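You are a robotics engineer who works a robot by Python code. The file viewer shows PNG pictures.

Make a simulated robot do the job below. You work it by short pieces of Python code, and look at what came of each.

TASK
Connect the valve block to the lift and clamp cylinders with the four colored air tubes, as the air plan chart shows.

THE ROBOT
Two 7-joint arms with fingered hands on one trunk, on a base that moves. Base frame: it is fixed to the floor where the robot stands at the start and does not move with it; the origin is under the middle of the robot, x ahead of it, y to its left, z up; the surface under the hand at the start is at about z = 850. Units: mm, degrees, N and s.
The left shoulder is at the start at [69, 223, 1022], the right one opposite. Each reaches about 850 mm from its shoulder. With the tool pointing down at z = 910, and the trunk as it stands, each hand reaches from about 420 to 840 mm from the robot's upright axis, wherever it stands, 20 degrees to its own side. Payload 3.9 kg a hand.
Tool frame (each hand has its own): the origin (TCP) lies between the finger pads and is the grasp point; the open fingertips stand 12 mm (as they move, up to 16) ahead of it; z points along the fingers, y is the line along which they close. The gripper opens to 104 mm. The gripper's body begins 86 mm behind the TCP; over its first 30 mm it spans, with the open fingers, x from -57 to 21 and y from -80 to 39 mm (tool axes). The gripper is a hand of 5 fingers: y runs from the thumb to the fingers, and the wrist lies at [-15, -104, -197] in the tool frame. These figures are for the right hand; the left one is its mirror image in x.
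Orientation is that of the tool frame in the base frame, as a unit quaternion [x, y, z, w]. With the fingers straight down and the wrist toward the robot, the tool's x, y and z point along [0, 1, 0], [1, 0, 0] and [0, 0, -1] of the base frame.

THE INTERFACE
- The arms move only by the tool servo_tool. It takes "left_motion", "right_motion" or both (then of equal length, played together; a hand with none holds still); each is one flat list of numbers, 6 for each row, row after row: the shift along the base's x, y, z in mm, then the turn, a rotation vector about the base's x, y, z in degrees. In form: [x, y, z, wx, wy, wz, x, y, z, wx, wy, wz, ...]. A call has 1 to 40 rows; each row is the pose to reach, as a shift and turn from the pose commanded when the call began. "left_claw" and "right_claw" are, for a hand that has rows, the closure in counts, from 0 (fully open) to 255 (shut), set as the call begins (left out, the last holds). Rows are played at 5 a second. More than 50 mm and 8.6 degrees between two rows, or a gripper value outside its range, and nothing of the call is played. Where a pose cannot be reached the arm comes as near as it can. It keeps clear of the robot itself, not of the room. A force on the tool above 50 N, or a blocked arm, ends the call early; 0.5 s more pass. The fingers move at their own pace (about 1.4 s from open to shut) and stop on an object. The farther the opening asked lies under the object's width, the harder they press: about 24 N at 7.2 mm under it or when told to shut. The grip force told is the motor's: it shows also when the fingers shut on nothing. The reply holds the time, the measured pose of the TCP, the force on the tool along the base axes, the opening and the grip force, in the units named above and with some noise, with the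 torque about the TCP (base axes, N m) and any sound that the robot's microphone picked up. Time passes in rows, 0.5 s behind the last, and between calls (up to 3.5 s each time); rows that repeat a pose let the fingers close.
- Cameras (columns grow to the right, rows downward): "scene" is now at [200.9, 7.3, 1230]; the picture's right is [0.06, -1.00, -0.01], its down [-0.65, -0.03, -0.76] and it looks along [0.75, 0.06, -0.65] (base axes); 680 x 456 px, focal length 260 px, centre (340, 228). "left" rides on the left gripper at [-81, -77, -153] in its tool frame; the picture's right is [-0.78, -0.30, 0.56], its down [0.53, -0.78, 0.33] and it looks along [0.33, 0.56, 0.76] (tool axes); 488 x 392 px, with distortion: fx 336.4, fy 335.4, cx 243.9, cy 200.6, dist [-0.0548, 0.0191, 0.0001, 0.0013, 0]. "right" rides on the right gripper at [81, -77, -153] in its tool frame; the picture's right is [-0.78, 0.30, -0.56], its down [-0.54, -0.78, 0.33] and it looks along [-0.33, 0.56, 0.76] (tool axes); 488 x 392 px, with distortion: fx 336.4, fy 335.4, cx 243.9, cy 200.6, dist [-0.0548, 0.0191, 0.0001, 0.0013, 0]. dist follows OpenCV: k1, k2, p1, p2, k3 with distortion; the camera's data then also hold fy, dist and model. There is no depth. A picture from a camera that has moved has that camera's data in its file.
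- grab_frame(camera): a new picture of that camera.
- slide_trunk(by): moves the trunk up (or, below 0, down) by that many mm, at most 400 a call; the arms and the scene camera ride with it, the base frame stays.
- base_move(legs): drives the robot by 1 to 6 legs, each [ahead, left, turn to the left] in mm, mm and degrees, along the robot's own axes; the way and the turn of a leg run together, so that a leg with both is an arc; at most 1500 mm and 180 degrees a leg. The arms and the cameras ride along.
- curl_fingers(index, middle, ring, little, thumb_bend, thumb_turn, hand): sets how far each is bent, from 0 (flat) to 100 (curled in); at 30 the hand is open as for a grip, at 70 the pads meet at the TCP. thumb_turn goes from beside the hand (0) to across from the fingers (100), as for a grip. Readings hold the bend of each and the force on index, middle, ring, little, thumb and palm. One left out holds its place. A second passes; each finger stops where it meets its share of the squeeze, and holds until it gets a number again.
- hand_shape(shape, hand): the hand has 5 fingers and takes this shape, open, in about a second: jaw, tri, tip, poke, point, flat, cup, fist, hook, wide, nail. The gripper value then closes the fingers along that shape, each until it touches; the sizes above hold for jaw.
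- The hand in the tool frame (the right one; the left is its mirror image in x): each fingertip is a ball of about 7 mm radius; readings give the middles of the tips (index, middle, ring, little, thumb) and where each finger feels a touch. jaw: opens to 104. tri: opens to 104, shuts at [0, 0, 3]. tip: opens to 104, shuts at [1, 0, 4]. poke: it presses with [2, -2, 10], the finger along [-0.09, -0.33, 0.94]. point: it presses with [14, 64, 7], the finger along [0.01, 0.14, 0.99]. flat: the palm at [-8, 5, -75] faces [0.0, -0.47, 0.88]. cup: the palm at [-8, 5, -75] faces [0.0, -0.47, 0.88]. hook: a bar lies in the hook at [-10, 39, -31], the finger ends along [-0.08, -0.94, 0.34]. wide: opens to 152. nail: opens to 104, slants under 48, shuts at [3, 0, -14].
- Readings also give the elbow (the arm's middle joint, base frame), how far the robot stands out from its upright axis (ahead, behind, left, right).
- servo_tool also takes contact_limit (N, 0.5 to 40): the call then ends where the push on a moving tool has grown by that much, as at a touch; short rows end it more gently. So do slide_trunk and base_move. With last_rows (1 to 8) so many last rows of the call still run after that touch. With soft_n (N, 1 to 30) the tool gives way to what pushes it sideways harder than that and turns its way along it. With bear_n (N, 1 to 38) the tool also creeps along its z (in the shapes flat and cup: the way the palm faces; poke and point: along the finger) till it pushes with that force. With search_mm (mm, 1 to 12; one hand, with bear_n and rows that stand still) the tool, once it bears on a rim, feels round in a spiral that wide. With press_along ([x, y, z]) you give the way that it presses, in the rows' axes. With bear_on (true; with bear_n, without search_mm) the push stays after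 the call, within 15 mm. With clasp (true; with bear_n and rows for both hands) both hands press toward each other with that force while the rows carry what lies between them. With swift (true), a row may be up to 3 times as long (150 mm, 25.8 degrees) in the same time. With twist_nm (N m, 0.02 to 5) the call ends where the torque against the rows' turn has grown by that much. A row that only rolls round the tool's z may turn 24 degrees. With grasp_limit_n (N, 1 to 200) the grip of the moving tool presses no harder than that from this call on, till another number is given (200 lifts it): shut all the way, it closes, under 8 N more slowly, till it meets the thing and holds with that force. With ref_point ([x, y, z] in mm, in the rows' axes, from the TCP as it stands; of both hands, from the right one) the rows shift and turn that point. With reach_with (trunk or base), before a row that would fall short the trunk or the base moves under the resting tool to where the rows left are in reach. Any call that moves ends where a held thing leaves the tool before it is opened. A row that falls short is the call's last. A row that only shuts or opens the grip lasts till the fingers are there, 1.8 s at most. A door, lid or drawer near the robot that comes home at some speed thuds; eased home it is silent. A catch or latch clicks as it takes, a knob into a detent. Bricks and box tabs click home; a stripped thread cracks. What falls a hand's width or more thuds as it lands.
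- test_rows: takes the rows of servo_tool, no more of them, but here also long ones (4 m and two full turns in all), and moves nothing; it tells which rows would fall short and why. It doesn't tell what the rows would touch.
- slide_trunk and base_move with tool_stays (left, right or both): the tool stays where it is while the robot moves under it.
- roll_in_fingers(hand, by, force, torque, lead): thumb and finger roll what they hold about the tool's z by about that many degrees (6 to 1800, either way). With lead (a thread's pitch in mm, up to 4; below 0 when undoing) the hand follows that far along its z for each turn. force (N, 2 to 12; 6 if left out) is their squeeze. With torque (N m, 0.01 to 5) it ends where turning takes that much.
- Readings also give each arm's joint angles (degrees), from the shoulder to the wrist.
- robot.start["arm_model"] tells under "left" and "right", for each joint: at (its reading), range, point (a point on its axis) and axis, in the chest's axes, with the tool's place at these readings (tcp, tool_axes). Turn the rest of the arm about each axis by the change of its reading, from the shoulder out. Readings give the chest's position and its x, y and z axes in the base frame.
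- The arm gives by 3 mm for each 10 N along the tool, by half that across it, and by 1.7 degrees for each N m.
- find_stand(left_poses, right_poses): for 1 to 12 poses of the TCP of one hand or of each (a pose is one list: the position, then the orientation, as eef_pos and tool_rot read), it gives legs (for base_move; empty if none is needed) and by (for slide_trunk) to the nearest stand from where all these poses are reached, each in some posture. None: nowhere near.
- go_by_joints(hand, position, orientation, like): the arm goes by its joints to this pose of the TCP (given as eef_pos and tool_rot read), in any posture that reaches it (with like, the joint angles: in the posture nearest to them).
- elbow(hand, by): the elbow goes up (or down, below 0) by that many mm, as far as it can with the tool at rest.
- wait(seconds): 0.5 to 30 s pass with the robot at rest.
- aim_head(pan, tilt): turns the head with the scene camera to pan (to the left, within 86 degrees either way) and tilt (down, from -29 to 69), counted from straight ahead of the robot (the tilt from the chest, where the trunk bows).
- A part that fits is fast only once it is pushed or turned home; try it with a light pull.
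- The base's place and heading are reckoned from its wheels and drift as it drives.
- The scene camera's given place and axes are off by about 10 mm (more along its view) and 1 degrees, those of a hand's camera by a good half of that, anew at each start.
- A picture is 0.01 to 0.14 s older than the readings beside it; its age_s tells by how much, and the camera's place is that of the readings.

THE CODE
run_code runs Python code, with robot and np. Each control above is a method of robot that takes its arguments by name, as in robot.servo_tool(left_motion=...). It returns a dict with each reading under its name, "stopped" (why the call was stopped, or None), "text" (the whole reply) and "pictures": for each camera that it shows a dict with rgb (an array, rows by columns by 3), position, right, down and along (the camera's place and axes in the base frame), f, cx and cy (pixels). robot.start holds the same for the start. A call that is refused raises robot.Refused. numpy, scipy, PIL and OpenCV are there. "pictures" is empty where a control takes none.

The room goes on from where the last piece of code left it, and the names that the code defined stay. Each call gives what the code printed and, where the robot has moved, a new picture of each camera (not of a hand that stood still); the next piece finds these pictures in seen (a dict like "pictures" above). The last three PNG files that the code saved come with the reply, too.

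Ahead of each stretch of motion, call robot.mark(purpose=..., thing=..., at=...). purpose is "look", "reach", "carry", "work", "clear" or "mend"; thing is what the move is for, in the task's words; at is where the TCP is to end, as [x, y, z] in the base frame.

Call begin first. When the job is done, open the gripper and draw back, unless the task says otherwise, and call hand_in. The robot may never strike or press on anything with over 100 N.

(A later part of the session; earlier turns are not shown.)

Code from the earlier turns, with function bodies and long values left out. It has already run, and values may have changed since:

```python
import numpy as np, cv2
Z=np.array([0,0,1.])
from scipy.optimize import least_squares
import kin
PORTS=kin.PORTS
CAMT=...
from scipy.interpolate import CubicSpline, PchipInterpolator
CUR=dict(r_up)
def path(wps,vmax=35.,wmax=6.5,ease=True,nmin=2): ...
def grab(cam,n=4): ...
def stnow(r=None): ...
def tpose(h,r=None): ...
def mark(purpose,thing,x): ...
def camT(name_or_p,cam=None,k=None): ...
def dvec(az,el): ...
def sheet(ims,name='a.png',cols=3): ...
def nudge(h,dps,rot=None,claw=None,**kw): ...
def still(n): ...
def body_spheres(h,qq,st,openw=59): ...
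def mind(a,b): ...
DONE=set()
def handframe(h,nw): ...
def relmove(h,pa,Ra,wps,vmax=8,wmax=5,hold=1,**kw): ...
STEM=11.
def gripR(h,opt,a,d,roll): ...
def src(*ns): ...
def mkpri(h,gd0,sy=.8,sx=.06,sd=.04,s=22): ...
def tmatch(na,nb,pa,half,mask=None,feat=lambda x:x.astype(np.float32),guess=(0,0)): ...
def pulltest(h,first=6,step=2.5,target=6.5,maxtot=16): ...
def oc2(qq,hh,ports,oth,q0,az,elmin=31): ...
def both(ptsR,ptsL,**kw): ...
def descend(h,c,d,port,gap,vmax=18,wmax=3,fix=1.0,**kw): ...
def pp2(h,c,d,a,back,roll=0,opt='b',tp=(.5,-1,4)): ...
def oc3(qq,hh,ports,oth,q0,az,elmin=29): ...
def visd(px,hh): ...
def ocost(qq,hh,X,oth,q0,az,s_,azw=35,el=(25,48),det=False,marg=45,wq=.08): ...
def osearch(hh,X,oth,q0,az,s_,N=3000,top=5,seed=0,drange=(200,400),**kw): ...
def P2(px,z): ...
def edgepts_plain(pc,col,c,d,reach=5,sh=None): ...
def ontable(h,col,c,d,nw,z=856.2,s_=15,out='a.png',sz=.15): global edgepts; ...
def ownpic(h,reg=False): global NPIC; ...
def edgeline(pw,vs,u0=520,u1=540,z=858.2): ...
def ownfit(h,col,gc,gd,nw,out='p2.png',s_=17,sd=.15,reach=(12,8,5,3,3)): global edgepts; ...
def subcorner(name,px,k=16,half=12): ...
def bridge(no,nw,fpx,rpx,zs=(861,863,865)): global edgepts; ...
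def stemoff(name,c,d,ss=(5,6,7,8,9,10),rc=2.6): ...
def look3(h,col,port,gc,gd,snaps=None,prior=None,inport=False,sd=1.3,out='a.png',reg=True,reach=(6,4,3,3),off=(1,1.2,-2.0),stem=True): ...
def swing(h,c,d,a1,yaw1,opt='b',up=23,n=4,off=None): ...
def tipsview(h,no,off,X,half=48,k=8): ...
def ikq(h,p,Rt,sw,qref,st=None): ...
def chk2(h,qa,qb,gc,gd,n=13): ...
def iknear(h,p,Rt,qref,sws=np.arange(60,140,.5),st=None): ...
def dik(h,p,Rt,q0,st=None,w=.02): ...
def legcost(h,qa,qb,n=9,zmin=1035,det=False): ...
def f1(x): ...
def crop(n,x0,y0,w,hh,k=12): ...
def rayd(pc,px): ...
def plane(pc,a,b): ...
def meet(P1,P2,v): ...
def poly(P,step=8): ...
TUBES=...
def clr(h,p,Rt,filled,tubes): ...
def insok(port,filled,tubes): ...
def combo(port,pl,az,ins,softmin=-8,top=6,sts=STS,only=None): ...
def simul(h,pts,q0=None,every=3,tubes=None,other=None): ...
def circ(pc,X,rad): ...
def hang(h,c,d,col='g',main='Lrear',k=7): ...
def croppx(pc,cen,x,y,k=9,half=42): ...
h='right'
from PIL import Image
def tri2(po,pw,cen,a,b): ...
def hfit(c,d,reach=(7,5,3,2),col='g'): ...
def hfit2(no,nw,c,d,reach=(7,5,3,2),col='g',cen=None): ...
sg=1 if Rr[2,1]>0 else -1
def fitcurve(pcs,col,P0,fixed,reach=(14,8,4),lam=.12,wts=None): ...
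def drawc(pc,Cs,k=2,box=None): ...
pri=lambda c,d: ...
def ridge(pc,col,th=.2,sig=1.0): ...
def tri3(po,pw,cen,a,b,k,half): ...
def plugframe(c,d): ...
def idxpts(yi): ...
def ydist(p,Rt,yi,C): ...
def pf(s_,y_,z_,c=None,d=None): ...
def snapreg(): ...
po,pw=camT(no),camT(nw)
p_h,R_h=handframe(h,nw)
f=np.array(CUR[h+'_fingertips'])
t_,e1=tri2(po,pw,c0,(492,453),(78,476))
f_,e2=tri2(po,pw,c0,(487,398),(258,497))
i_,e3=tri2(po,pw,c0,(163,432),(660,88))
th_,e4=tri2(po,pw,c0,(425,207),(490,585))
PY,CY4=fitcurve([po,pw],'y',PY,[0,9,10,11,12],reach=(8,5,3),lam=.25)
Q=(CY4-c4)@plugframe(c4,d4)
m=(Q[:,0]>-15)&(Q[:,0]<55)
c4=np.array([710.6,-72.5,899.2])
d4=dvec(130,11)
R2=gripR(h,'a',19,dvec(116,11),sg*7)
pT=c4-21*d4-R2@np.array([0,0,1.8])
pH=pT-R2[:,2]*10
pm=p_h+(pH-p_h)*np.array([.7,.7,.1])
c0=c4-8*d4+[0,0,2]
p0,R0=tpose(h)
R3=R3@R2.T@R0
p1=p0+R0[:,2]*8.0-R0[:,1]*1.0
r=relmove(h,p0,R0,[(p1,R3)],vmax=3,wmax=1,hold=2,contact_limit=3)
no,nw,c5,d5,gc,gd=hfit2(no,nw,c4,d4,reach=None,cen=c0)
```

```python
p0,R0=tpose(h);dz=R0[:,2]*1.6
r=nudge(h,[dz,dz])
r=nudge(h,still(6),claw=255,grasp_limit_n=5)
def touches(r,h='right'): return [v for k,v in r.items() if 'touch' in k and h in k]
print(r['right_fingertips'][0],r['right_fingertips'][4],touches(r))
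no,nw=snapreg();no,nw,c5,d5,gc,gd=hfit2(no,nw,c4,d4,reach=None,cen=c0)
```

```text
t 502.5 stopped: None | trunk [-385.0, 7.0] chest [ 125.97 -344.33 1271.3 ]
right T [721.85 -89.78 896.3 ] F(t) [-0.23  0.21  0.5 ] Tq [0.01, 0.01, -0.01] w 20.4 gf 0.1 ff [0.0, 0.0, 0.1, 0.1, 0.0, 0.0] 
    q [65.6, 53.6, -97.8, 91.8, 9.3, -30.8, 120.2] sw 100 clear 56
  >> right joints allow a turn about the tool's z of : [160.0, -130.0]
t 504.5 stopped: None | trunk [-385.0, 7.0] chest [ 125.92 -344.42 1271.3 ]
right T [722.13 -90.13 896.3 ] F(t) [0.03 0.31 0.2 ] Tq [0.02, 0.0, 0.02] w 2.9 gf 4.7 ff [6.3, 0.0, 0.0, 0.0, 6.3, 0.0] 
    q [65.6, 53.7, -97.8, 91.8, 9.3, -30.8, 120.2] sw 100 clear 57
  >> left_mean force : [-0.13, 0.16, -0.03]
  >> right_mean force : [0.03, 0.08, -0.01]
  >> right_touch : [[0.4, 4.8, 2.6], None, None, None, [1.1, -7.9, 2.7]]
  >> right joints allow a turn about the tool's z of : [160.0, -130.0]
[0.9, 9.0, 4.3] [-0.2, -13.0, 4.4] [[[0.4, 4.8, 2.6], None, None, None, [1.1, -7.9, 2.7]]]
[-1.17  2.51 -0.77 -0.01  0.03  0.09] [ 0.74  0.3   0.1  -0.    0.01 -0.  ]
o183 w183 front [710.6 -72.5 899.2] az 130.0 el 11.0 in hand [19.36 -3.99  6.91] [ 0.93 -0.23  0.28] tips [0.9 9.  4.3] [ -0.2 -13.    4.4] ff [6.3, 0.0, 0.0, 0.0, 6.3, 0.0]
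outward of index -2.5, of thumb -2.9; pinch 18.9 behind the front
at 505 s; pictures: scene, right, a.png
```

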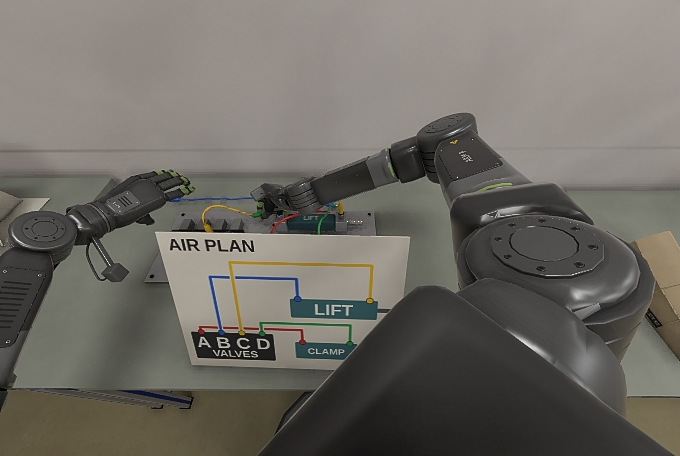

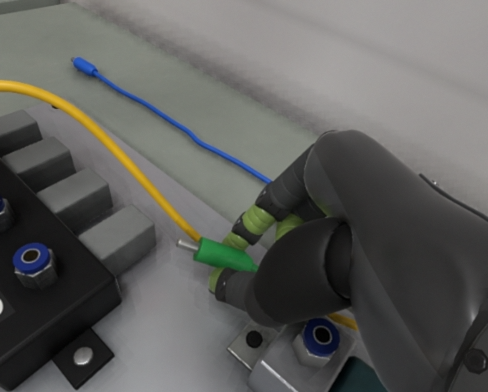

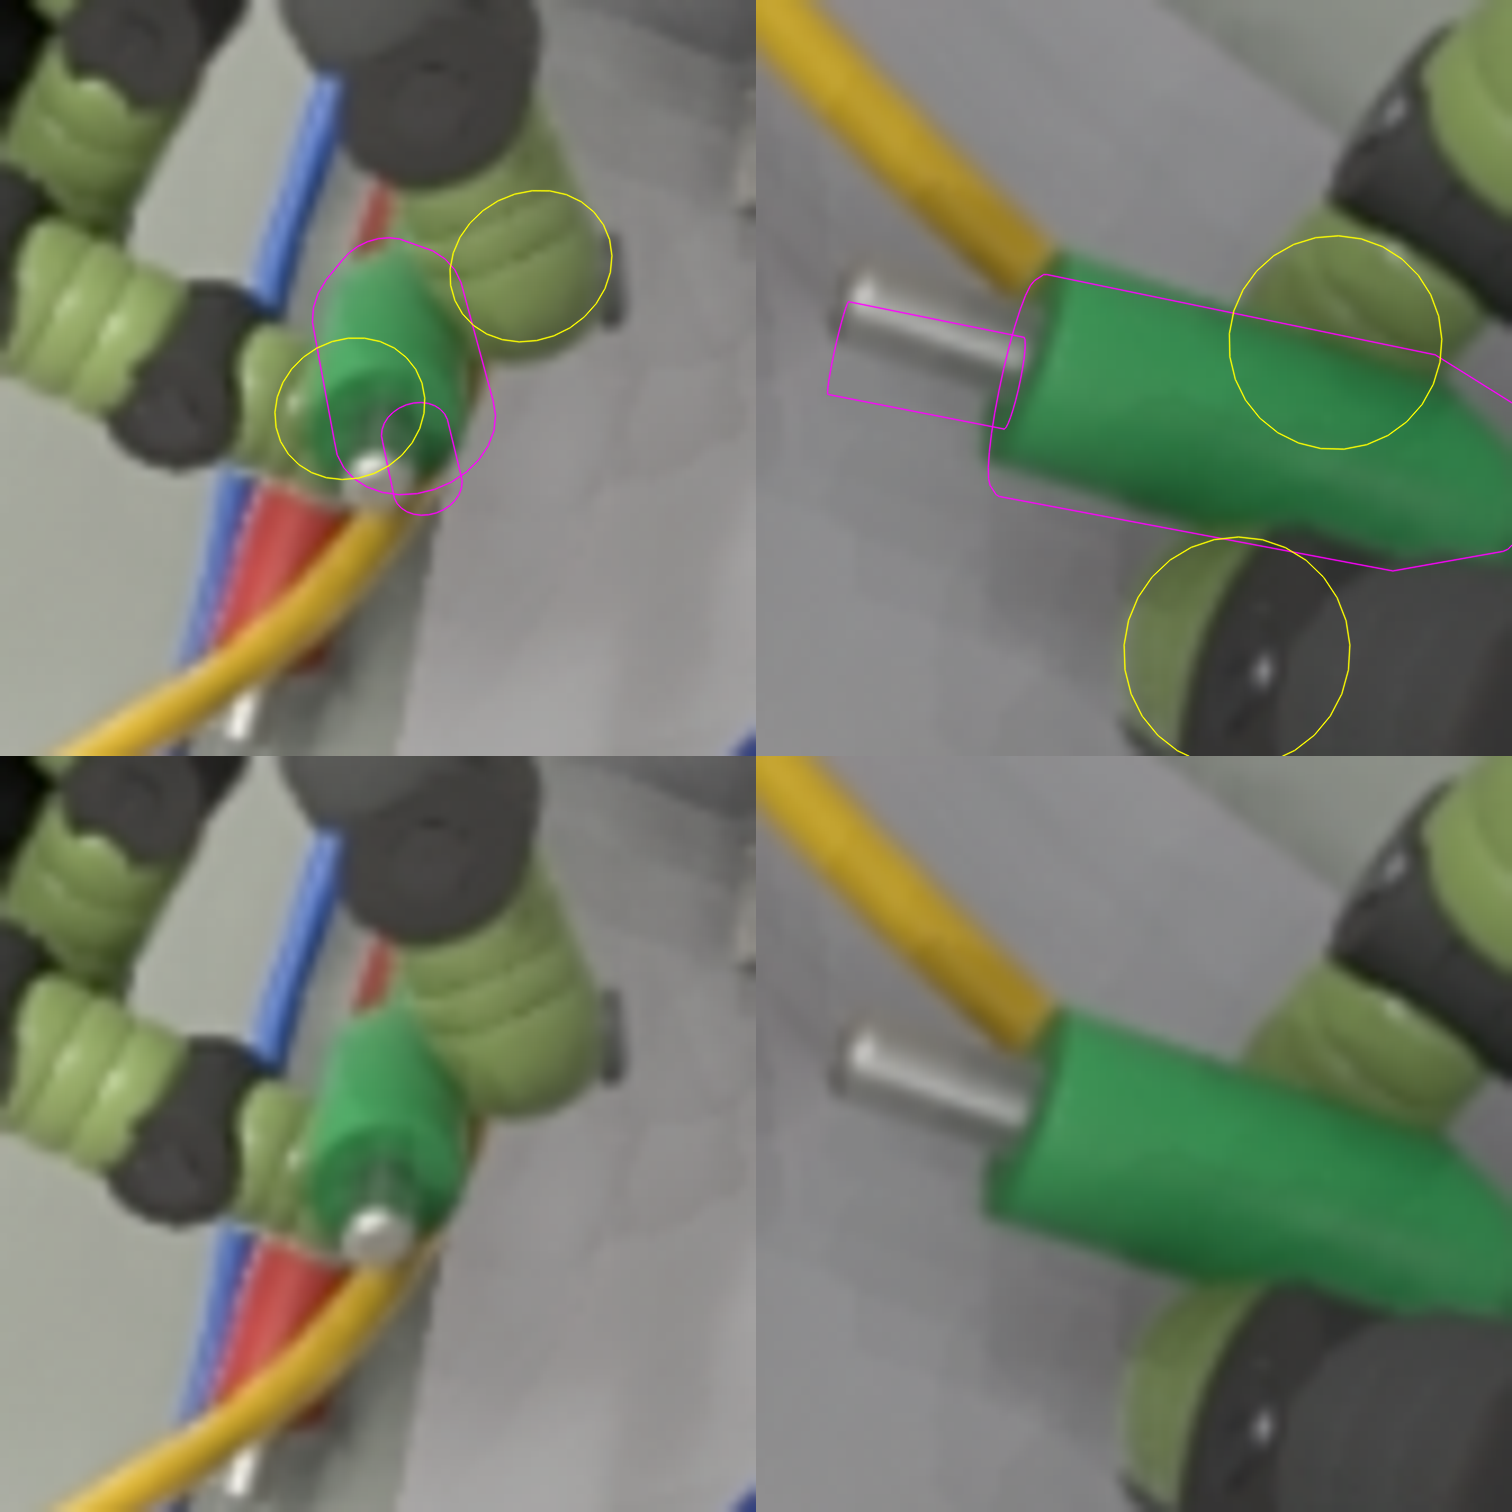

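```python
po,pw=camT(no),camT(nw);p_h,R_h=handframe(h,nw)
t_,e1=tri2(po,pw,c0,(377,478),(88,303));f_,e2=tri2(po,pw,c0,(384,432),(268,358));print(t_,e1,f_,e2,np.linalg.norm(t_-f_))
gc,gd,c5,d5=look3(h,'g','D',(f_-p_h)@R_h,dvec(123,12)@R_h,snaps=(no,nw),reg=False,reach=(4,3,3,2),stem=False,prior=mkpri(h,[.95,-.08,.3],1.0,.1,.06,20))
print('a',np.degrees(np.arctan2(gd[2],gd[0])))
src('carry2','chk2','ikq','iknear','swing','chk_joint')
```

```text
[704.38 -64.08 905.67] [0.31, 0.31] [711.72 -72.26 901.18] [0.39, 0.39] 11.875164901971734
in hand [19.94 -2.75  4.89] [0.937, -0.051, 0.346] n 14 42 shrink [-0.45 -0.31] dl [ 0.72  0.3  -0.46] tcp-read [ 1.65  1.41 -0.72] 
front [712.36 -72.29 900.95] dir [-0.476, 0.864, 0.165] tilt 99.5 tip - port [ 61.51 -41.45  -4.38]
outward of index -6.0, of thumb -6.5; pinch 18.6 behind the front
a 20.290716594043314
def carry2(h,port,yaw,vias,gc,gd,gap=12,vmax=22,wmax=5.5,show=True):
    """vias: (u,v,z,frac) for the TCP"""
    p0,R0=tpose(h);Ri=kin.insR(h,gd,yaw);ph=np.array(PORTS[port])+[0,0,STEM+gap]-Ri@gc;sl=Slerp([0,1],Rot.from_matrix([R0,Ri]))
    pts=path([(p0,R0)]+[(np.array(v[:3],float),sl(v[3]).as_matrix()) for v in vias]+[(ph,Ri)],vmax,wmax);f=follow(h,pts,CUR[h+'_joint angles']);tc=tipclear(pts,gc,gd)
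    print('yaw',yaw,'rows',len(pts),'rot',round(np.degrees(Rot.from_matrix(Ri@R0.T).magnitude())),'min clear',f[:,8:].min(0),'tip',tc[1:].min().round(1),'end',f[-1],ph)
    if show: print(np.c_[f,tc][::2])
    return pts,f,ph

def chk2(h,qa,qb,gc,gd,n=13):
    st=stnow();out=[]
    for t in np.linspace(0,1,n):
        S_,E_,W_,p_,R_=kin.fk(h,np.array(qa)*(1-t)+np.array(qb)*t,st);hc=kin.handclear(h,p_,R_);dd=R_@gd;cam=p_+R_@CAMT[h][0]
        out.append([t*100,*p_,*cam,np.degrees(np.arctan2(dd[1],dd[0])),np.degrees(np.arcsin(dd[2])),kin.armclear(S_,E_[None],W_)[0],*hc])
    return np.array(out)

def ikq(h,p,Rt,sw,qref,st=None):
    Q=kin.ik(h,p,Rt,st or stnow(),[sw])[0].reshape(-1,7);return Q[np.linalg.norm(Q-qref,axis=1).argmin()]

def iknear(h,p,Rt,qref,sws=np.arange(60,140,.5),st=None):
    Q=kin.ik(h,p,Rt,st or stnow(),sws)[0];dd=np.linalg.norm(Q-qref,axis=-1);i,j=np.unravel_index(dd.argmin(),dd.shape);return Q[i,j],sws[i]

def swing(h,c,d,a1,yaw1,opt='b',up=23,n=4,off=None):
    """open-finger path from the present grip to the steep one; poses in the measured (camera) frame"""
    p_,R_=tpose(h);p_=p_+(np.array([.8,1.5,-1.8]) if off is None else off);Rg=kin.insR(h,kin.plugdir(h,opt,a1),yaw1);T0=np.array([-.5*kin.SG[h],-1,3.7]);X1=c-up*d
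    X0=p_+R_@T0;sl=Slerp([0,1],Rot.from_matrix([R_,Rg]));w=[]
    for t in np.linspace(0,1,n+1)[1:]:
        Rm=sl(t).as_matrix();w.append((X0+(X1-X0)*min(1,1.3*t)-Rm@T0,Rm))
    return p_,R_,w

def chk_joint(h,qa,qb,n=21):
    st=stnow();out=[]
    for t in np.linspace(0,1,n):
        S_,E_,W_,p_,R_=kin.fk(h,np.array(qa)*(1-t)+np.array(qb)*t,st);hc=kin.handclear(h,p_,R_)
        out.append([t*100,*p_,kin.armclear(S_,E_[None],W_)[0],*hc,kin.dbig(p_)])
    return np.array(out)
at 505 s; pictures: a.png
```

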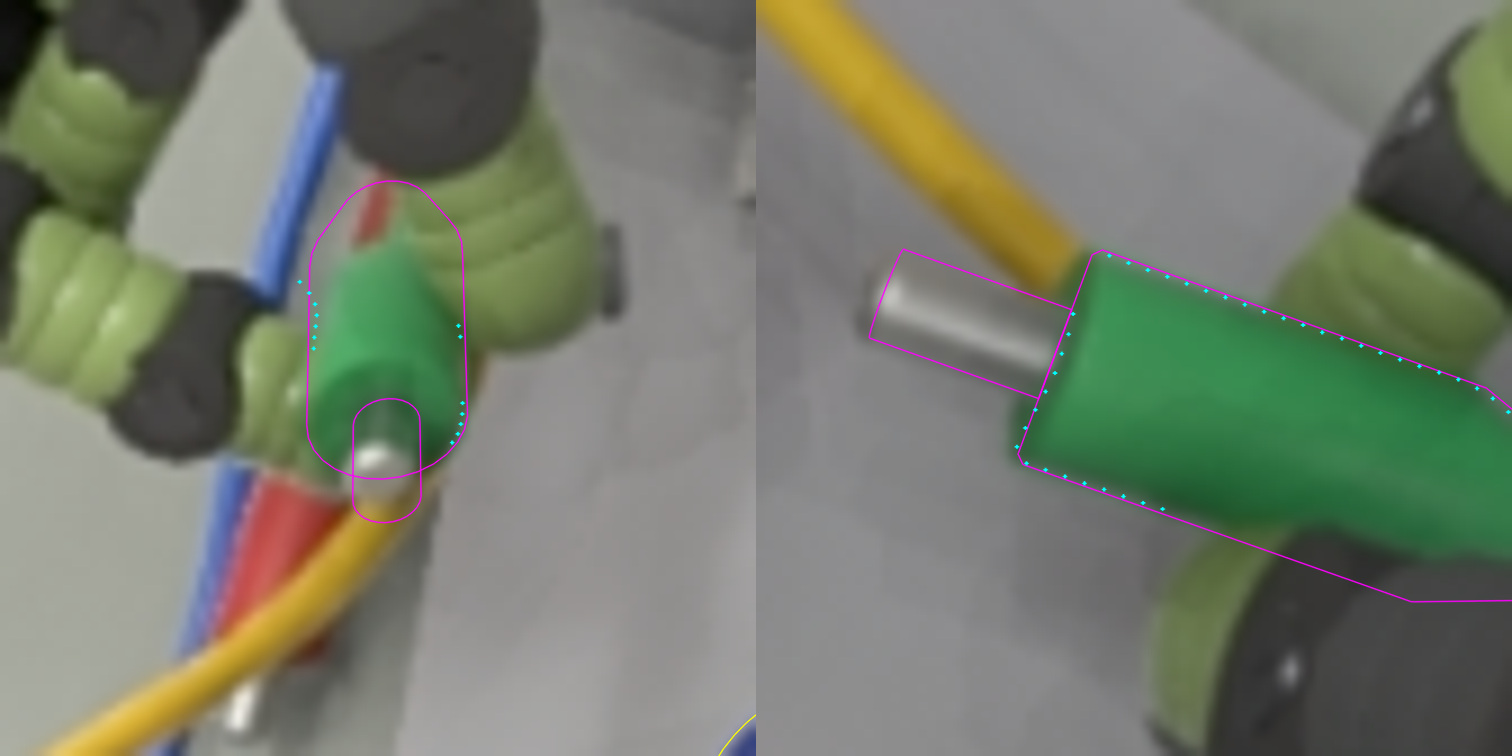

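```python
gc=np.array([19.8,-2.6,5.6]);gd=np.array([.948,-.07,.31]);gd/=np.linalg.norm(gd)
st=stnow();q0=np.array(CUR[h+'_joint angles']);p0,R0=tpose(h)
TUBES['y']=CY4[::8]
for yaw in (60,64,68,72,76):
    Ri=kin.insR(h,gd,yaw);ps_=np.array(PORTS['D'])+[0,0,-1]-Ri@gc
    for sw in (95,105):
        qq=ikq(h,ps_,Ri,sw,np.array([67,47,-103,78,12,29,-21]));S_,E_,W_,pp,_=kin.fk(h,qq,st)
        print(yaw,sw,qq.round(0),'arm %.0f'%kin.armclear(S_,E_[None],W_)[0],np.round(clr(h,ps_,Ri,sorted(DONE),[TUBES['r']]),0),(ps_+Ri@[81,-77,-153]).round(0),np.linalg.norm(pp-ps_).round(1))
```

```text
60 95 [ 55.  48. -89.  84.  31.  18. -43.] arm 28 [ 88. -19. -32.] [ 620. -205.  892.] 0.0
60 105 [  65.   47. -104.   84.   52.   23.  -57.] arm 39 [ 88. -19. -32.] [ 620. -205.  892.] 0.0
64 95 [ 56.  48. -89.  81.  17.  23. -30.] arm 27 [ 92.  -6. -33.] [ 633. -206.  892.] 0.0
64 105 [  65.   47. -103.   81.   38.   26.  -44.] arm 38 [ 92.  -6. -33.] [ 633. -206.  892.] 0.0
68 95 [ 56.  47. -88.  78.   8.  28. -22.] arm 25 [ 96.   7. -27.] [ 646. -206.  892.] 0.0
68 105 [  65.   47. -102.   78.   27.   30.  -35.] arm 36 [ 96.   7. -27.] [ 646. -206.  892.] 0.0
72 95 [ 57.  46. -88.  74.   3.  34. -17.] arm 23 [101.   7. -17.] [ 659. -206.  892.] 0.0
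72 105 [  65.   46. -102.   74.   19.   35.  -28.] arm 34 [101.   7. -17.] [ 659. -206.  892.] 0.0
76 95 [ 57.  45. -88.  70.  -2.  40. -14.] arm 21 [106.  -6.  -6.] [ 672. -205.  892.] 0.0
76 105 [  65.   44. -101.   70.   13.   41.  -23.] arm 32 [106.  -6.  -6.] [ 672. -205.  892.] 0.0
at 505 s; pictures: none, as the robot has not moved
```

```python
import time
def plugpts(p,Rt,gc,gd): return p+(gc+np.array([STEM,0,-15,-30])[:,None]*gd)@Rt.T
def pathopt(h,q0,q1,gc,gd,n=7,soft=(),plugsoft=(),mlow=14,marm=32,mplug=14,zmax=1000,sub=3,ws=.35,other=True,Q0=None,extra=None):
    st=stnow();oh='left' if h=='right' else 'right';ob=body_spheres(oh,CUR[oh+'_joint angles'],st);done=sorted(DONE)
    t=np.arange(n+2);tt=np.linspace(0,n+1,(n+1)*sub+1);Bm=CubicSpline(t,np.eye(n+2),bc_type='natural')(tt)
    FQ=np.concatenate([np.array(PORTS[k])+np.linspace(0,36,5)[:,None]*Z for k in done]);ST=np.concatenate(soft) if len(soft) else None;PT=np.concatenate(plugsoft) if len(plugsoft) else None
    def ev(qq):
        S_,E_,W_,p_,R_=kin.fk(h,qq,st);P,r_=kin.hpts(h,p_,R_)
        low=np.minimum(kin.dlow(P),np.linalg.norm(P[:,None]-FQ[None],axis=-1).min(1)-7)-r_;big=(np.minimum(kin.dchart(P),950-P[:,0])-r_).min()
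        so=(np.linalg.norm(P[:,None]-ST[None],axis=-1).min(1)-r_-3) if ST is not None else np.full(len(P),99.)
        G=plugpts(p_,R_,gc,gd);pl=(np.minimum(kin.dlow(G),np.linalg.norm(G[:,None]-FQ[None],axis=-1).min(1)-7)-[3,7,7,6]).min()
        ps=(np.linalg.norm(np.r_[G,[p_+R_@[0,16,0]],[p_+R_@[0,-16,0]]][:,None]-PT[None],axis=-1).min()-10) if PT is not None else 99
        return p_,R_,low.min(),big,kin.armclear(S_,E_[None],W_)[0],so,pl,ps,mind(body_spheres(h,qq,st,40),ob) if other else 99
    e0,e1=ev(q0),ev(q1);ramp=np.minimum(1,np.minimum(tt,n+1-tt)/1.2)
    def req(m,i,k): a_=min(m,(e0 if tt[i]<n/2 else e1)[k]);return a_+(m-a_)*ramp[i]
    def res(x):
        Q=Bm@np.r_[[q0],x.reshape(-1,7),[q1]];o=[];P=[]
        for i,qq in enumerate(Q):
            p_,R_,low,big,arm,so,pl,ps,ot=ev(qq);P.append(p_)
            o+=[max(0,req(mlow,i,2)-low)*2,max(0,30-big),max(0,req(marm,i,4)-arm)*1.5,np.clip(5-so,0,None).max()*ws,max(0,req(mplug,i,6)-pl)*2,max(0,req(8,i,7)-ps),max(0,30-ot),max(0,p_[2]-zmax)*.5]
            if extra: o+=list(extra(i,tt[i]/(n+1),p_,R_,qq))
        P=np.array(P);return np.r_[o,np.diff(Q,axis=0).ravel()*.35,np.diff(Q,2,axis=0).ravel()*1.5,np.diff(P,axis=0).ravel()*.25,np.diff(P,2,axis=0).ravel()*.8,np.clip(4-np.minimum(Q-kin.LO,kin.HI-Q),0,None).max(1)*2]
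    x0=(np.linspace(q0,q1,n+2)[1:-1] if Q0 is None else Q0).ravel();sol=least_squares(res,x0,diff_step=None,max_nfev=25)
    Q=Bm@np.r_[[q0],sol.x.reshape(-1,7),[q1]];tab=[]
    for qq in Q:
        p_,R_,low,big,arm,so,pl,ps,ot=ev(qq);dd=R_@gd;tab.append([*p_,*(p_+R_@CAMT[h][0]),np.degrees(np.arctan2(dd[1],dd[0])),np.degrees(np.arcsin(dd[2])),low,big,arm,so.min(),pl,ps,ot])
    return Q,np.array(tab),sol.cost
Ri=kin.insR(h,gd,70);pHov=np.array(PORTS['D'])+[0,0,STEM+22]-Ri@gc;qH=ikq(h,pHov,Ri,104,np.array([67,47,-103,78,12,29,-21]));print(qH,pHov)
t0=time.time();Qc,tab,cst_=pathopt(h,q0,qH,gc,gd,n=6,soft=[TUBES['r']],plugsoft=[CY4[:200:6]],zmax=1005);print(time.time()-t0,cst_)
np.set_printoptions(linewidth=200);print('tcp | cam | az el | low big arm soft plug plugsoft other');print(tab.round(0).astype(int));print(Qc[::3].round(0))
```

```text
29.55  -26.93] [644.85 -20.14 960.84]
code390:26: RuntimeWarning: invalid value encountered in arcsin
  p_,R_,low,big,arm,so,pl,ps,ot=ev(qq);dd=R_@gd;tab.append([*p_,*(p_+R_@CAMT[h][0]),np.degrees(np.arctan2(dd[1],dd[0])),np.degrees(np.arcsin(dd[2])),low,big,arm,so.min(),pl,ps,ot])
92.81386923789978 155.97110305158765
tcp | cam | az el | low big arm soft plug plugsoft other
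code390:30: RuntimeWarning: invalid value encountered in cast
  np.set_printoptions(linewidth=200);print('tcp | cam | az el | low big arm soft plug plugsoft other');print(tab.round(0).astype(int));print(Qc[::3].round(0))
[[                 720                  -91                  897                  629                 -140                 1056                  120                   11                    6
                   124                   57                   -4                   16                   18                  136]
 [                 715                  -88                  901                  620                 -143                 1055                  127                    8                    9
                   116                   57                    0                   16                   22                  140]
 [                 711                  -84                  904                  611                 -146                 1053                  133                    4                   14
                   109                   58                    4                   17                   20                  131]
 [                 706                  -81                  908                  602                 -151                 1050                  140                    1                   17
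                   103                   58                    7                   17                   16                  119]
 [                 701                  -78                  911                  594                 -158                 1046                  145                   -4                   20
                    98                   58                    9                   18                   15                  107]
 [                 696                  -75                  914                  587                 -164                 1041                  151                   -8                   23
                    94                   58                   11                   18                   17                   96]
 [                 690                  -72                  917                  580                 -172                 1035                  156                  -12                   26
                    91                   57                   11                   18                   21                   87]
 [                 685                  -69                  919                  575                 -180                 1028                  161                  -17                   29
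                    90                   57                   11                   18                   26                   81]
 [                 679                  -66                  922                  571                 -187                 1021                  166                  -21                   32
                    90                   56                   10                   18                   31                   76]
 [                 674                  -64                  925                  569                 -195                 1013                  170                  -26                   35
                    92                   56                   10                   18                   36                   74]
 [                 669                  -61                  928                  568                 -202                 1005                  175                  -31                   38
                    95                   55                    9                   18                   41                   74]
 [                 663                  -58                  930                  568                 -208                  996                  178                  -36                   36
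                   100                   55                    7                   18                   45                   75]
 [                 658                  -55                  933                  570                 -214                  987                 -178                  -41                   34
                   106                   54                    6                   18                   48                   77]
 [                 654                  -52                  936                  574                 -219                  978                 -175                  -47                   27
                   114                   53                    3                   18                   50                   76]
 [                 650                  -49                  938                  579                 -223                  968                 -172                  -52                   19
                   115                   53                    1                   18                   53                   75]
 [                 647                  -46                  941                  587                 -225                  959                 -168                  -58                   14
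                   109                   52                   -2                   18                   53                   75]
 [                 646                  -41                  946                  598                 -225                  952                 -165                  -65                   14
                   105                   52                   -6                   16                   50                   74]
 [                 646                  -37                  950                  611                 -223                  945                 -161                  -71                   17
                   104                   52                   -9                   14                   47                   72]
 [                 646                  -32                  954                  624                 -220                  940                 -157                  -77                   14
                   103                   52                   -7                   14                   44                   70]
 [                 646                  -28                  957                  635                 -216                  935                 -154                  -82                   13
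                   103                   51                   -2                   15                   40                   69]
 [                 645                  -24                  959                  644                 -211                  931                 -151                  -86                   16
                   103                   50                    6                   17                   37                   69]
 [                 645                  -20                  961                  653                 -206                  926                 -145 -9223372036854775808                   20
                   103                   49                    7                   19                   34                   69]]
[[  66.   54.  -98.   92.    9.  -31.  120.]
 [  65.   54.  -95.   92.   12.  -22.   96.]
 [  64.   54.  -93.   92.   14.  -13.   72.]
 [  62.   55.  -91.   92.   15.   -5.   50.]
 [  61.   54.  -90.   92.   17.    3.   28.]
 [  62.   54.  -92.   90.   17.   12.    8.]
 [  66.   52.  -98.   86.   17.   22.  -11.]
 [  69.   49. -102.   81.   21.   30.  -27.]]
at 505 s; pictures: none, as the robot has not moved
```

```python
st=stnow();W=[kin.fk(h,qq,st)[3:] for qq in Qc];p0,R0=tpose(h);e0=p0-W[0][0];n_=len(W)
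wps=[]
for i in range(1,n_,2):
    t=i/(n_-1);bump=12*min(1,i/2.5)*max(0,1-t/.9)
    wps.append((W[i][0]+e0*(1-t)+[0,0,bump],W[i][1]))
pts=path([(p0,R0)]+wps,10,5.5);o=simul(h,pts,every=3,tubes=[TUBES['r']])
```

```text
x y z | q1..q7 | sw arm big low soft other
[[ 720.53  -89.01  899.11   66.6    53.61  -98.7    91.41    9.41  -29.45  118.36  101.03   57.81  122.77    7.79   -1.02  136.14]
 [ 710.95  -82.36  914.61   72.14   54.05 -103.99   92.3     8.2   -23.45  108.47  103.92   67.14  103.85   20.47   13.06  122.09]
 [ 699.93  -75.83  921.57   74.68   53.92 -106.82   92.27    2.25  -17.12  100.88  105.57   70.87   92.41   26.94   18.03   96.47]
 [ 687.71  -69.55  925.95   73.88   54.02 -105.75   92.26   -7.04  -11.4    94.54  104.93   69.81   87.76   32.02   17.7    78.1 ]
 [ 675.35  -63.33  930.6    69.85   54.44 -100.44   92.32  -17.82   -5.79   87.82  101.77   64.79   89.92   37.73   15.57   70.52]
 [ 663.32  -56.99  935.65   62.16   54.68  -90.37   92.24  -28.19    0.5    78.9    95.91   55.73   99.46   35.18   11.64   75.24]
 [ 652.35  -50.61  940.14   52.28   53.72  -77.44   91.6   -35.26    8.     65.72   88.31   44.31  116.69   23.1     3.6    73.13]
 [ 646.85  -42.74  945.96   44.92   51.42  -66.8    89.61  -38.81   16.35   49.99   81.47   33.85  107.33   13.51   -5.24   73.2 ]
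 [ 646.16  -32.6   953.68   41.09   48.41  -59.52   86.22  -40.97   24.98   34.05   75.89   23.78  103.3    13.64   -7.71   69.93]
 [ 645.19  -21.7   960.02   38.56   44.86  -53.77   82.03  -41.87   32.98   18.45   70.67   11.43  103.02   17.87    6.99   68.79]
 [ 644.87  -20.12  960.86   38.31   44.34  -53.09   81.41  -41.96   34.03   16.39   69.97    9.54  103.09   19.91    6.51   68.81]]
rows 29 min [ 9.54 87.66  7.79 -9.96 68.79] limit margin [ 95.12  67.34  39.96  51.64 122.04  80.97  53.64]
at 505 s; pictures: none, as the robot has not moved
```

```python
def evalq(h,Q,gc,gd,soft,plugsoft,st=None):
    st=st or stnow();oh='left' if h=='right' else 'right';ob=body_spheres(oh,CUR[oh+'_joint angles'],st);tab=[]
    FQ=np.concatenate([np.array(PORTS[k])+np.linspace(0,36,5)[:,None]*Z for k in sorted(DONE)]);PT=np.concatenate(plugsoft)
    for qq in Q:
        S_,E_,W_,p_,R_=kin.fk(h,qq,st);big,low,so=clr(h,p_,R_,sorted(DONE),soft);G=plugpts(p_,R_,gc,gd);dd=R_@gd
        pl=(np.minimum(kin.dlow(G),np.linalg.norm(G[:,None]-FQ[None],axis=-1).min(1)-7)-[3,7,7,6]).min();ps=np.linalg.norm(np.r_[G,[p_+R_@[0,16,0]],[p_+R_@[0,-16,0]]][:,None]-PT[None],axis=-1).min()-10
        tab.append([*p_,*(p_+R_@CAMT[h][0]),np.degrees(np.arctan2(dd[1],dd[0])),np.degrees(np.arcsin(np.clip(dd[2],-1,1))),low,big,kin.armclear(S_,E_[None],W_)[0],so,pl,ps,mind(body_spheres(h,qq,st,20),ob)])
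    return np.array(tab)
print('tcp | cam | az el | low big arm soft plug plugsoft other')
for k in (4,10,13):
    qa=o[k-1,3:10];T_=evalq(h,np.linspace(qa,qH,13),gc,gd,[TUBES['r']],[CY4[:200:6]]);print(k);print(T_.round(0).astype(int))
```

```text
tcp | cam | az el | low big arm soft plug plugsoft other
4
[[ 711  -82  915  609 -147 1061  136    3   20  104   67   13   24   18  122]
 [ 702  -80  910  597 -155 1048  145   -3   19   99   66   11   18   15  110]
 [ 694  -77  907  587 -164 1036  153   -9   19   96   64   10   14   18  100]
 [ 688  -74  905  581 -175 1024  162  -16   20   97   63    9   14   23   92]
 [ 682  -70  904  578 -187 1011  170  -22   21  101   61    8   12   30   88]
 [ 677  -65  905  578 -198  998  177  -29   22  108   60    1   10   33   87]
 [ 672  -59  908  582 -207  985 -176  -37   23  117   58   -6    6   35   88]
 [ 668  -53  912  589 -215  972 -169  -45   24  130   57  -13    3   37   80]
 [ 664  -46  918  599 -219  960 -163  -53   19  127   55  -14    1   38   77]
 [ 660  -39  926  610 -221  949 -158  -61   20  119   54  -10    3   39   72]
 [ 655  -32  936  624 -219  939 -153  -71   12  112   52   -3    5   38   69]
 [ 650  -26  948  638 -214  931 -148  -80   12  107   51    4    6   36   69]
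 [ 645  -20  961  653 -206  926 -145  -90   20  103   49    7   19   34   69]]
10
[[ 688  -70  926  578 -176 1037  160  -15   32   88   70   18   24   25   78]
 [ 682  -69  921  575 -185 1026  166  -20   29   91   68   15   19   29   78]
 [ 678  -68  917  575 -194 1014  172  -26   28   96   66   13   16   34   80]
 [ 673  -66  914  576 -203 1003  179  -31   27  103   65    8   14   38   84]
 [ 669  -63  913  579 -210  992 -175  -36   28  111   63    2   12   40   88]
 [ 665  -60  914  584 -217  982 -169  -42   27  121   61   -4   10   42   83]
 [ 662  -55  916  591 -222  972 -164  -48   18  128   60   -9    7   44   81]
 [ 658  -50  919  599 -225  962 -159  -54   14  121   58  -13    5   45   79]
 [ 655  -44  925  609 -226  953 -154  -60   16  115   56  -12    2   45   76]
 [ 652  -38  931  619 -224  944 -150  -67   17  110   55   -8    6   43   73]
 [ 649  -32  940  630 -220  937 -147  -74   12  107   53   -2    5   41   72]
 [ 647  -26  949  641 -214  931 -143  -82   14  104   51    5    8   38   70]
 [ 645  -20  961  653 -206  926 -145  -90   20  103   49    7   19   34   69]]
13
[[ 675  -63  931  570 -193 1019  170  -26   38   90   65   16   23   35   71]
 [ 672  -64  925  571 -201 1009  176  -30   35   96   63   13   18   39   76]
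 [ 668  -63  921  574 -208  999 -179  -35   33  103   62    8   16   42   83]
 [ 664  -62  918  578 -215  989 -173  -39   32  111   61    3   13   44   86]
 [ 661  -60  917  583 -220  980 -168  -44   23  120   60   -2   11   46   83]
 [ 658  -56  917  589 -224  971 -163  -49   16  124   58   -6    9   48   82]
 [ 655  -52  919  596 -227  963 -158  -54   11  118   57   -9    6   49   81]
 [ 652  -48  922  604 -228  955 -154  -59   12  113   56  -10    5   49   80]
 [ 650  -43  927  613 -227  948 -150  -64   16  109   54  -10    3   48   77]
 [ 648  -37  933  622 -225  941 -147  -70   14  106   53   -6    7   46   75]
 [ 646  -31  941  632 -220  935 -144  -77   12  104   52   -1    4   43   74]
 [ 645  -26  950  642 -214  930 -141  -83   14  103   51    6    9   39   71]
 [ 645  -20  961  653 -206  926 -145  -90   20  103   49    7   19   34   69]]
at 505 s; pictures: none, as the robot has not moved
```

```python
wps=[]
for i in range(1,n_,2):
    t=i/(n_-1);bump=13*min(1,i/2.5)
    wps.append((W[i][0]+e0*(1-t)+[0,0,bump],W[i][1]))
for nw_ in (6,7):
    pts=path([(p0,R0)]+wps[:nw_],10,5.5);o=simul(h,pts,every=0,tubes=[TUBES['r']]);print(o[-1])
    qH2=ikq(h,pHov+[0,0,3],Ri,104,qH)
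    T_=evalq(h,np.linspace(o[-1,3:10],qH2,11),gc,gd,[TUBES['r']],[CY4[:200:6]]);print(T_.round(0).astype(int))
```

```text
rows 17 min [57.85 84.85  7.85 -0.94 67.08] limit margin [ 94.11  76.62  39.27  50.75 138.16  85.53  53.62]
[664.32 -57.52 943.24  65.42  55.18 -93.6   93.22 -25.84  -0.52  79.62  97.59  61.08  94.42  41.02  19.51  70.65]
[[ 664  -58  943  569 -208 1009  178  -36   41   94   61   20   30   45   71]
 [ 661  -58  936  573 -214  998 -176  -41   37  104   60   12   23   48   76]
 [ 657  -57  932  579 -220  987 -170  -45   27  113   59    6   18   49   78]
 [ 654  -55  929  585 -225  978 -164  -50   18  121   57    0   14   51   80]
 [ 650  -52  928  593 -228  969 -159  -54   11  114   56   -5   11   53   79]
 [ 648  -48  929  601 -229  960 -154  -59   10  109   55   -9    9   53   78]
 [ 645  -43  932  610 -229  952 -150  -65   14  105   54  -12    8   52   77]
 [ 644  -38  938  620 -226  945 -146  -70   17  103   53  -10   10   48   76]
 [ 643  -32  945  631 -221  938 -143  -77   14  102   52   -5    7   45   74]
 [ 643  -26  953  641 -214  933 -141  -83   16  102   51    3   12   40   71]
 [ 645  -20  964  653 -206  929 -145  -90   22  103   51    9   22   34   67]]
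rows 20 min [51.54 84.89  7.81 -0.99 66.98] limit margin [ 94.07  76.62  39.22  50.74 131.18  85.51  53.59]
[654.36 -52.05 948.4   57.09  54.84 -82.7   92.94 -32.82   5.71  69.25  91.34  51.54 107.88  31.44  11.31  68.74]
[[ 654  -52  948  574 -219  990 -175  -47   31  108   52   11   28   51   69]
 [ 650  -51  942  579 -222  981 -170  -50   23  116   51    5   23   53   72]
 [ 646  -50  938  584 -225  973 -165  -54   16  112   50    1   18   55   76]
 [ 643  -48  935  591 -228  965 -160  -57   11  107   50   -3   14   55   77]
 [ 640  -45  935  598 -228  958 -156  -61   10  102   49   -7   12   54   77]
 [ 638  -42  936  605 -228  952 -152  -65   12   99   49   -9   11   53   78]
 [ 637  -38  938  613 -226  946 -148  -69   17   97   49   -9   11   51   78]
 [ 637  -34  942  622 -223  940 -146  -74   13   97   49   -6   10   48   76]
 [ 638  -29  948  632 -218  935 -144  -79   12   97   49   -2    8   45   74]
 [ 641  -25  955  642 -213  932 -142  -84   15  100   50    4   14   41   71]
 [ 645  -20  964  653 -206  929 -145  -90   22  103   51    9   22   34   67]]
at 505 s; pictures: none, as the robot has not moved
```

```python
wp=[(p+[0,0,5*(j+1)/6],Rm) for j,(p,Rm) in enumerate(wps[:6])]
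mark('carry','green tube plug to port D',pHov)
r=relmove(h,p0,R0,wp,vmax=10,wmax=6,hold=1,grasp_limit_n=9)
print(r['right_fingertips'][0],r['right_fingertips'][4],touches(r))
no,nw=snapreg();gc1,gd1,c5,d5=look3(h,'g','D',gc,gd,snaps=(no,nw),reg=False,reach=(7,5,3,2),stem=False,prior=mkpri(h,gd,1.0,.3,.1,19));print('a',np.degrees(np.arctan2(gd1[2],gd1[0])))
```

```text
t 508.2 stopped: None | trunk [-385.0, 7.0] chest [ 127.04 -343.16 1268.7 ]
right T [665.48 -55.43 947.2 ] F(t) [ 0.18 -2.28 -0.6 ] Tq [-0.01, 0.05, -0.05] w 1.9 gf 9.4 ff [8.3, 0.0, 0.0, 0.0, 8.3, 0.0] 
    q [67.4, 55.7, -95.4, 94.6, -23.9, -1.6, 78.8] sw 98 clear 62
  >> right_touch : [[2.1, 3.5, 2.8], None, None, None, [1.1, -8.4, 1.6]]
  >> right joints allow a turn about the tool's z of : [190.0, -270.0]
[1.8, 8.4, 4.5] [-0.2, -13.0, 4.4] [[[2.1, 3.5, 2.8], None, None, None, [1.1, -8.4, 1.6]]]
[-1.14  2.59 -0.77 -0.01  0.03  0.09] [ 0.6   0.59  0.02 -0.01  0.01 -0.  ]
in hand [21.42 -3.74  0.51] [0.981, -0.142, 0.135] n 19 26 shrink [-0.29 -0.2 ] dl [ 4.32  1.88 -0.29] tcp-read [ 5.21  1.25 -0.6 ] 
front [651.37 -58.69 937.68] dir [-0.864, -0.125, -0.487] tilt 60.8 tip - port [ -3.75 -38.72  25.18]
outward of index -6.6, of thumb -6.7; pinch 19.9 behind the front
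a 7.8372104941625125
at 508 s; pictures: scene, right, a.png
```

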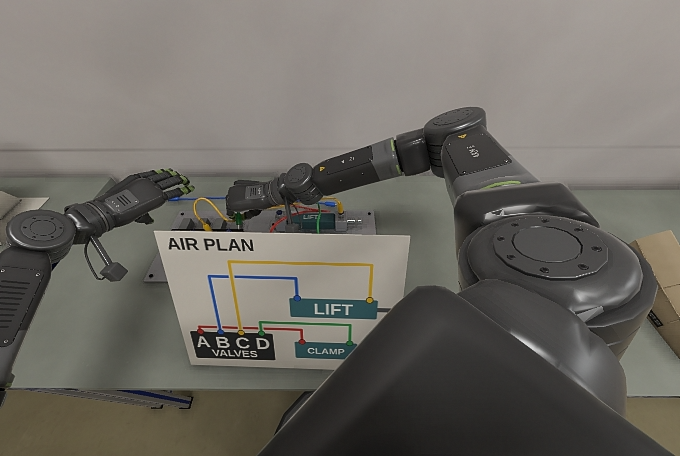

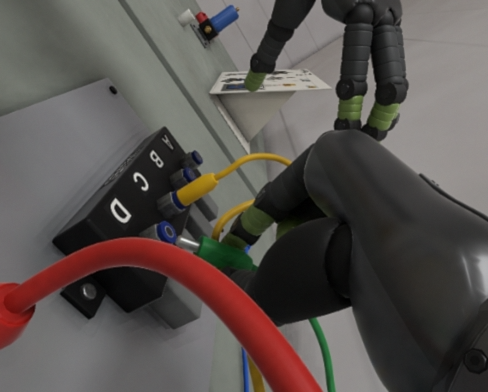

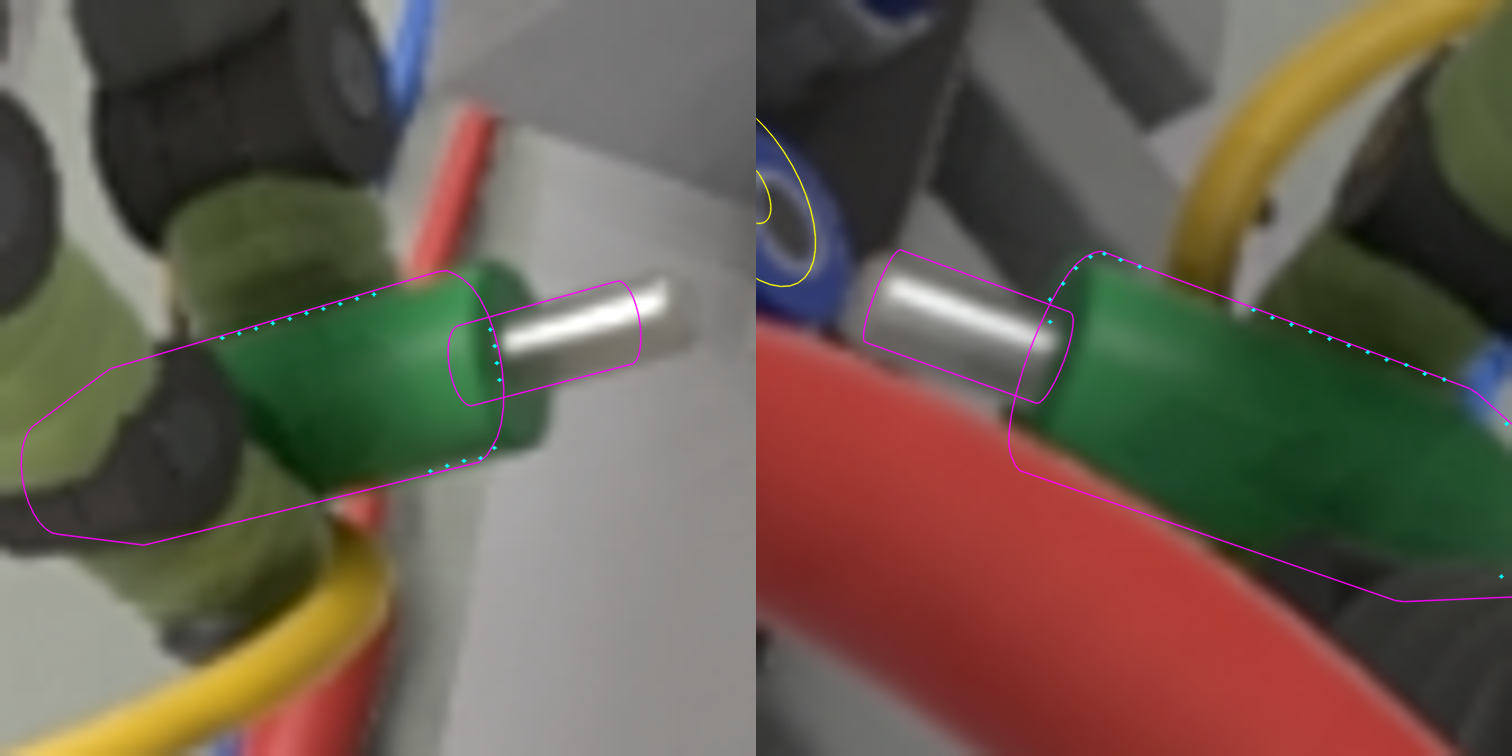

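```python
po,pw=camT(no),camT(nw)
g_=lambda im:(255*(im/255.)**.7).astype(np.uint8)
Image.fromarray(g_(po['rgb'])).crop((220,0,488,330)).resize((1072,1320),Image.BICUBIC).rotate(-90,expand=True).save('o.png')
Image.fromarray(g_(pw['rgb'])).crop((120,120,380,392)).resize((1170,1224),Image.BICUBIC).save('w.png')
sc=grab('scene',10);Image.fromarray(g_(sc['rgb'])).crop((150,160,390,250)).resize((1680,630),Image.LANCZOS).save('s.png')
```

```text
at 508 s; pictures: o.png, w.png, s.png
```

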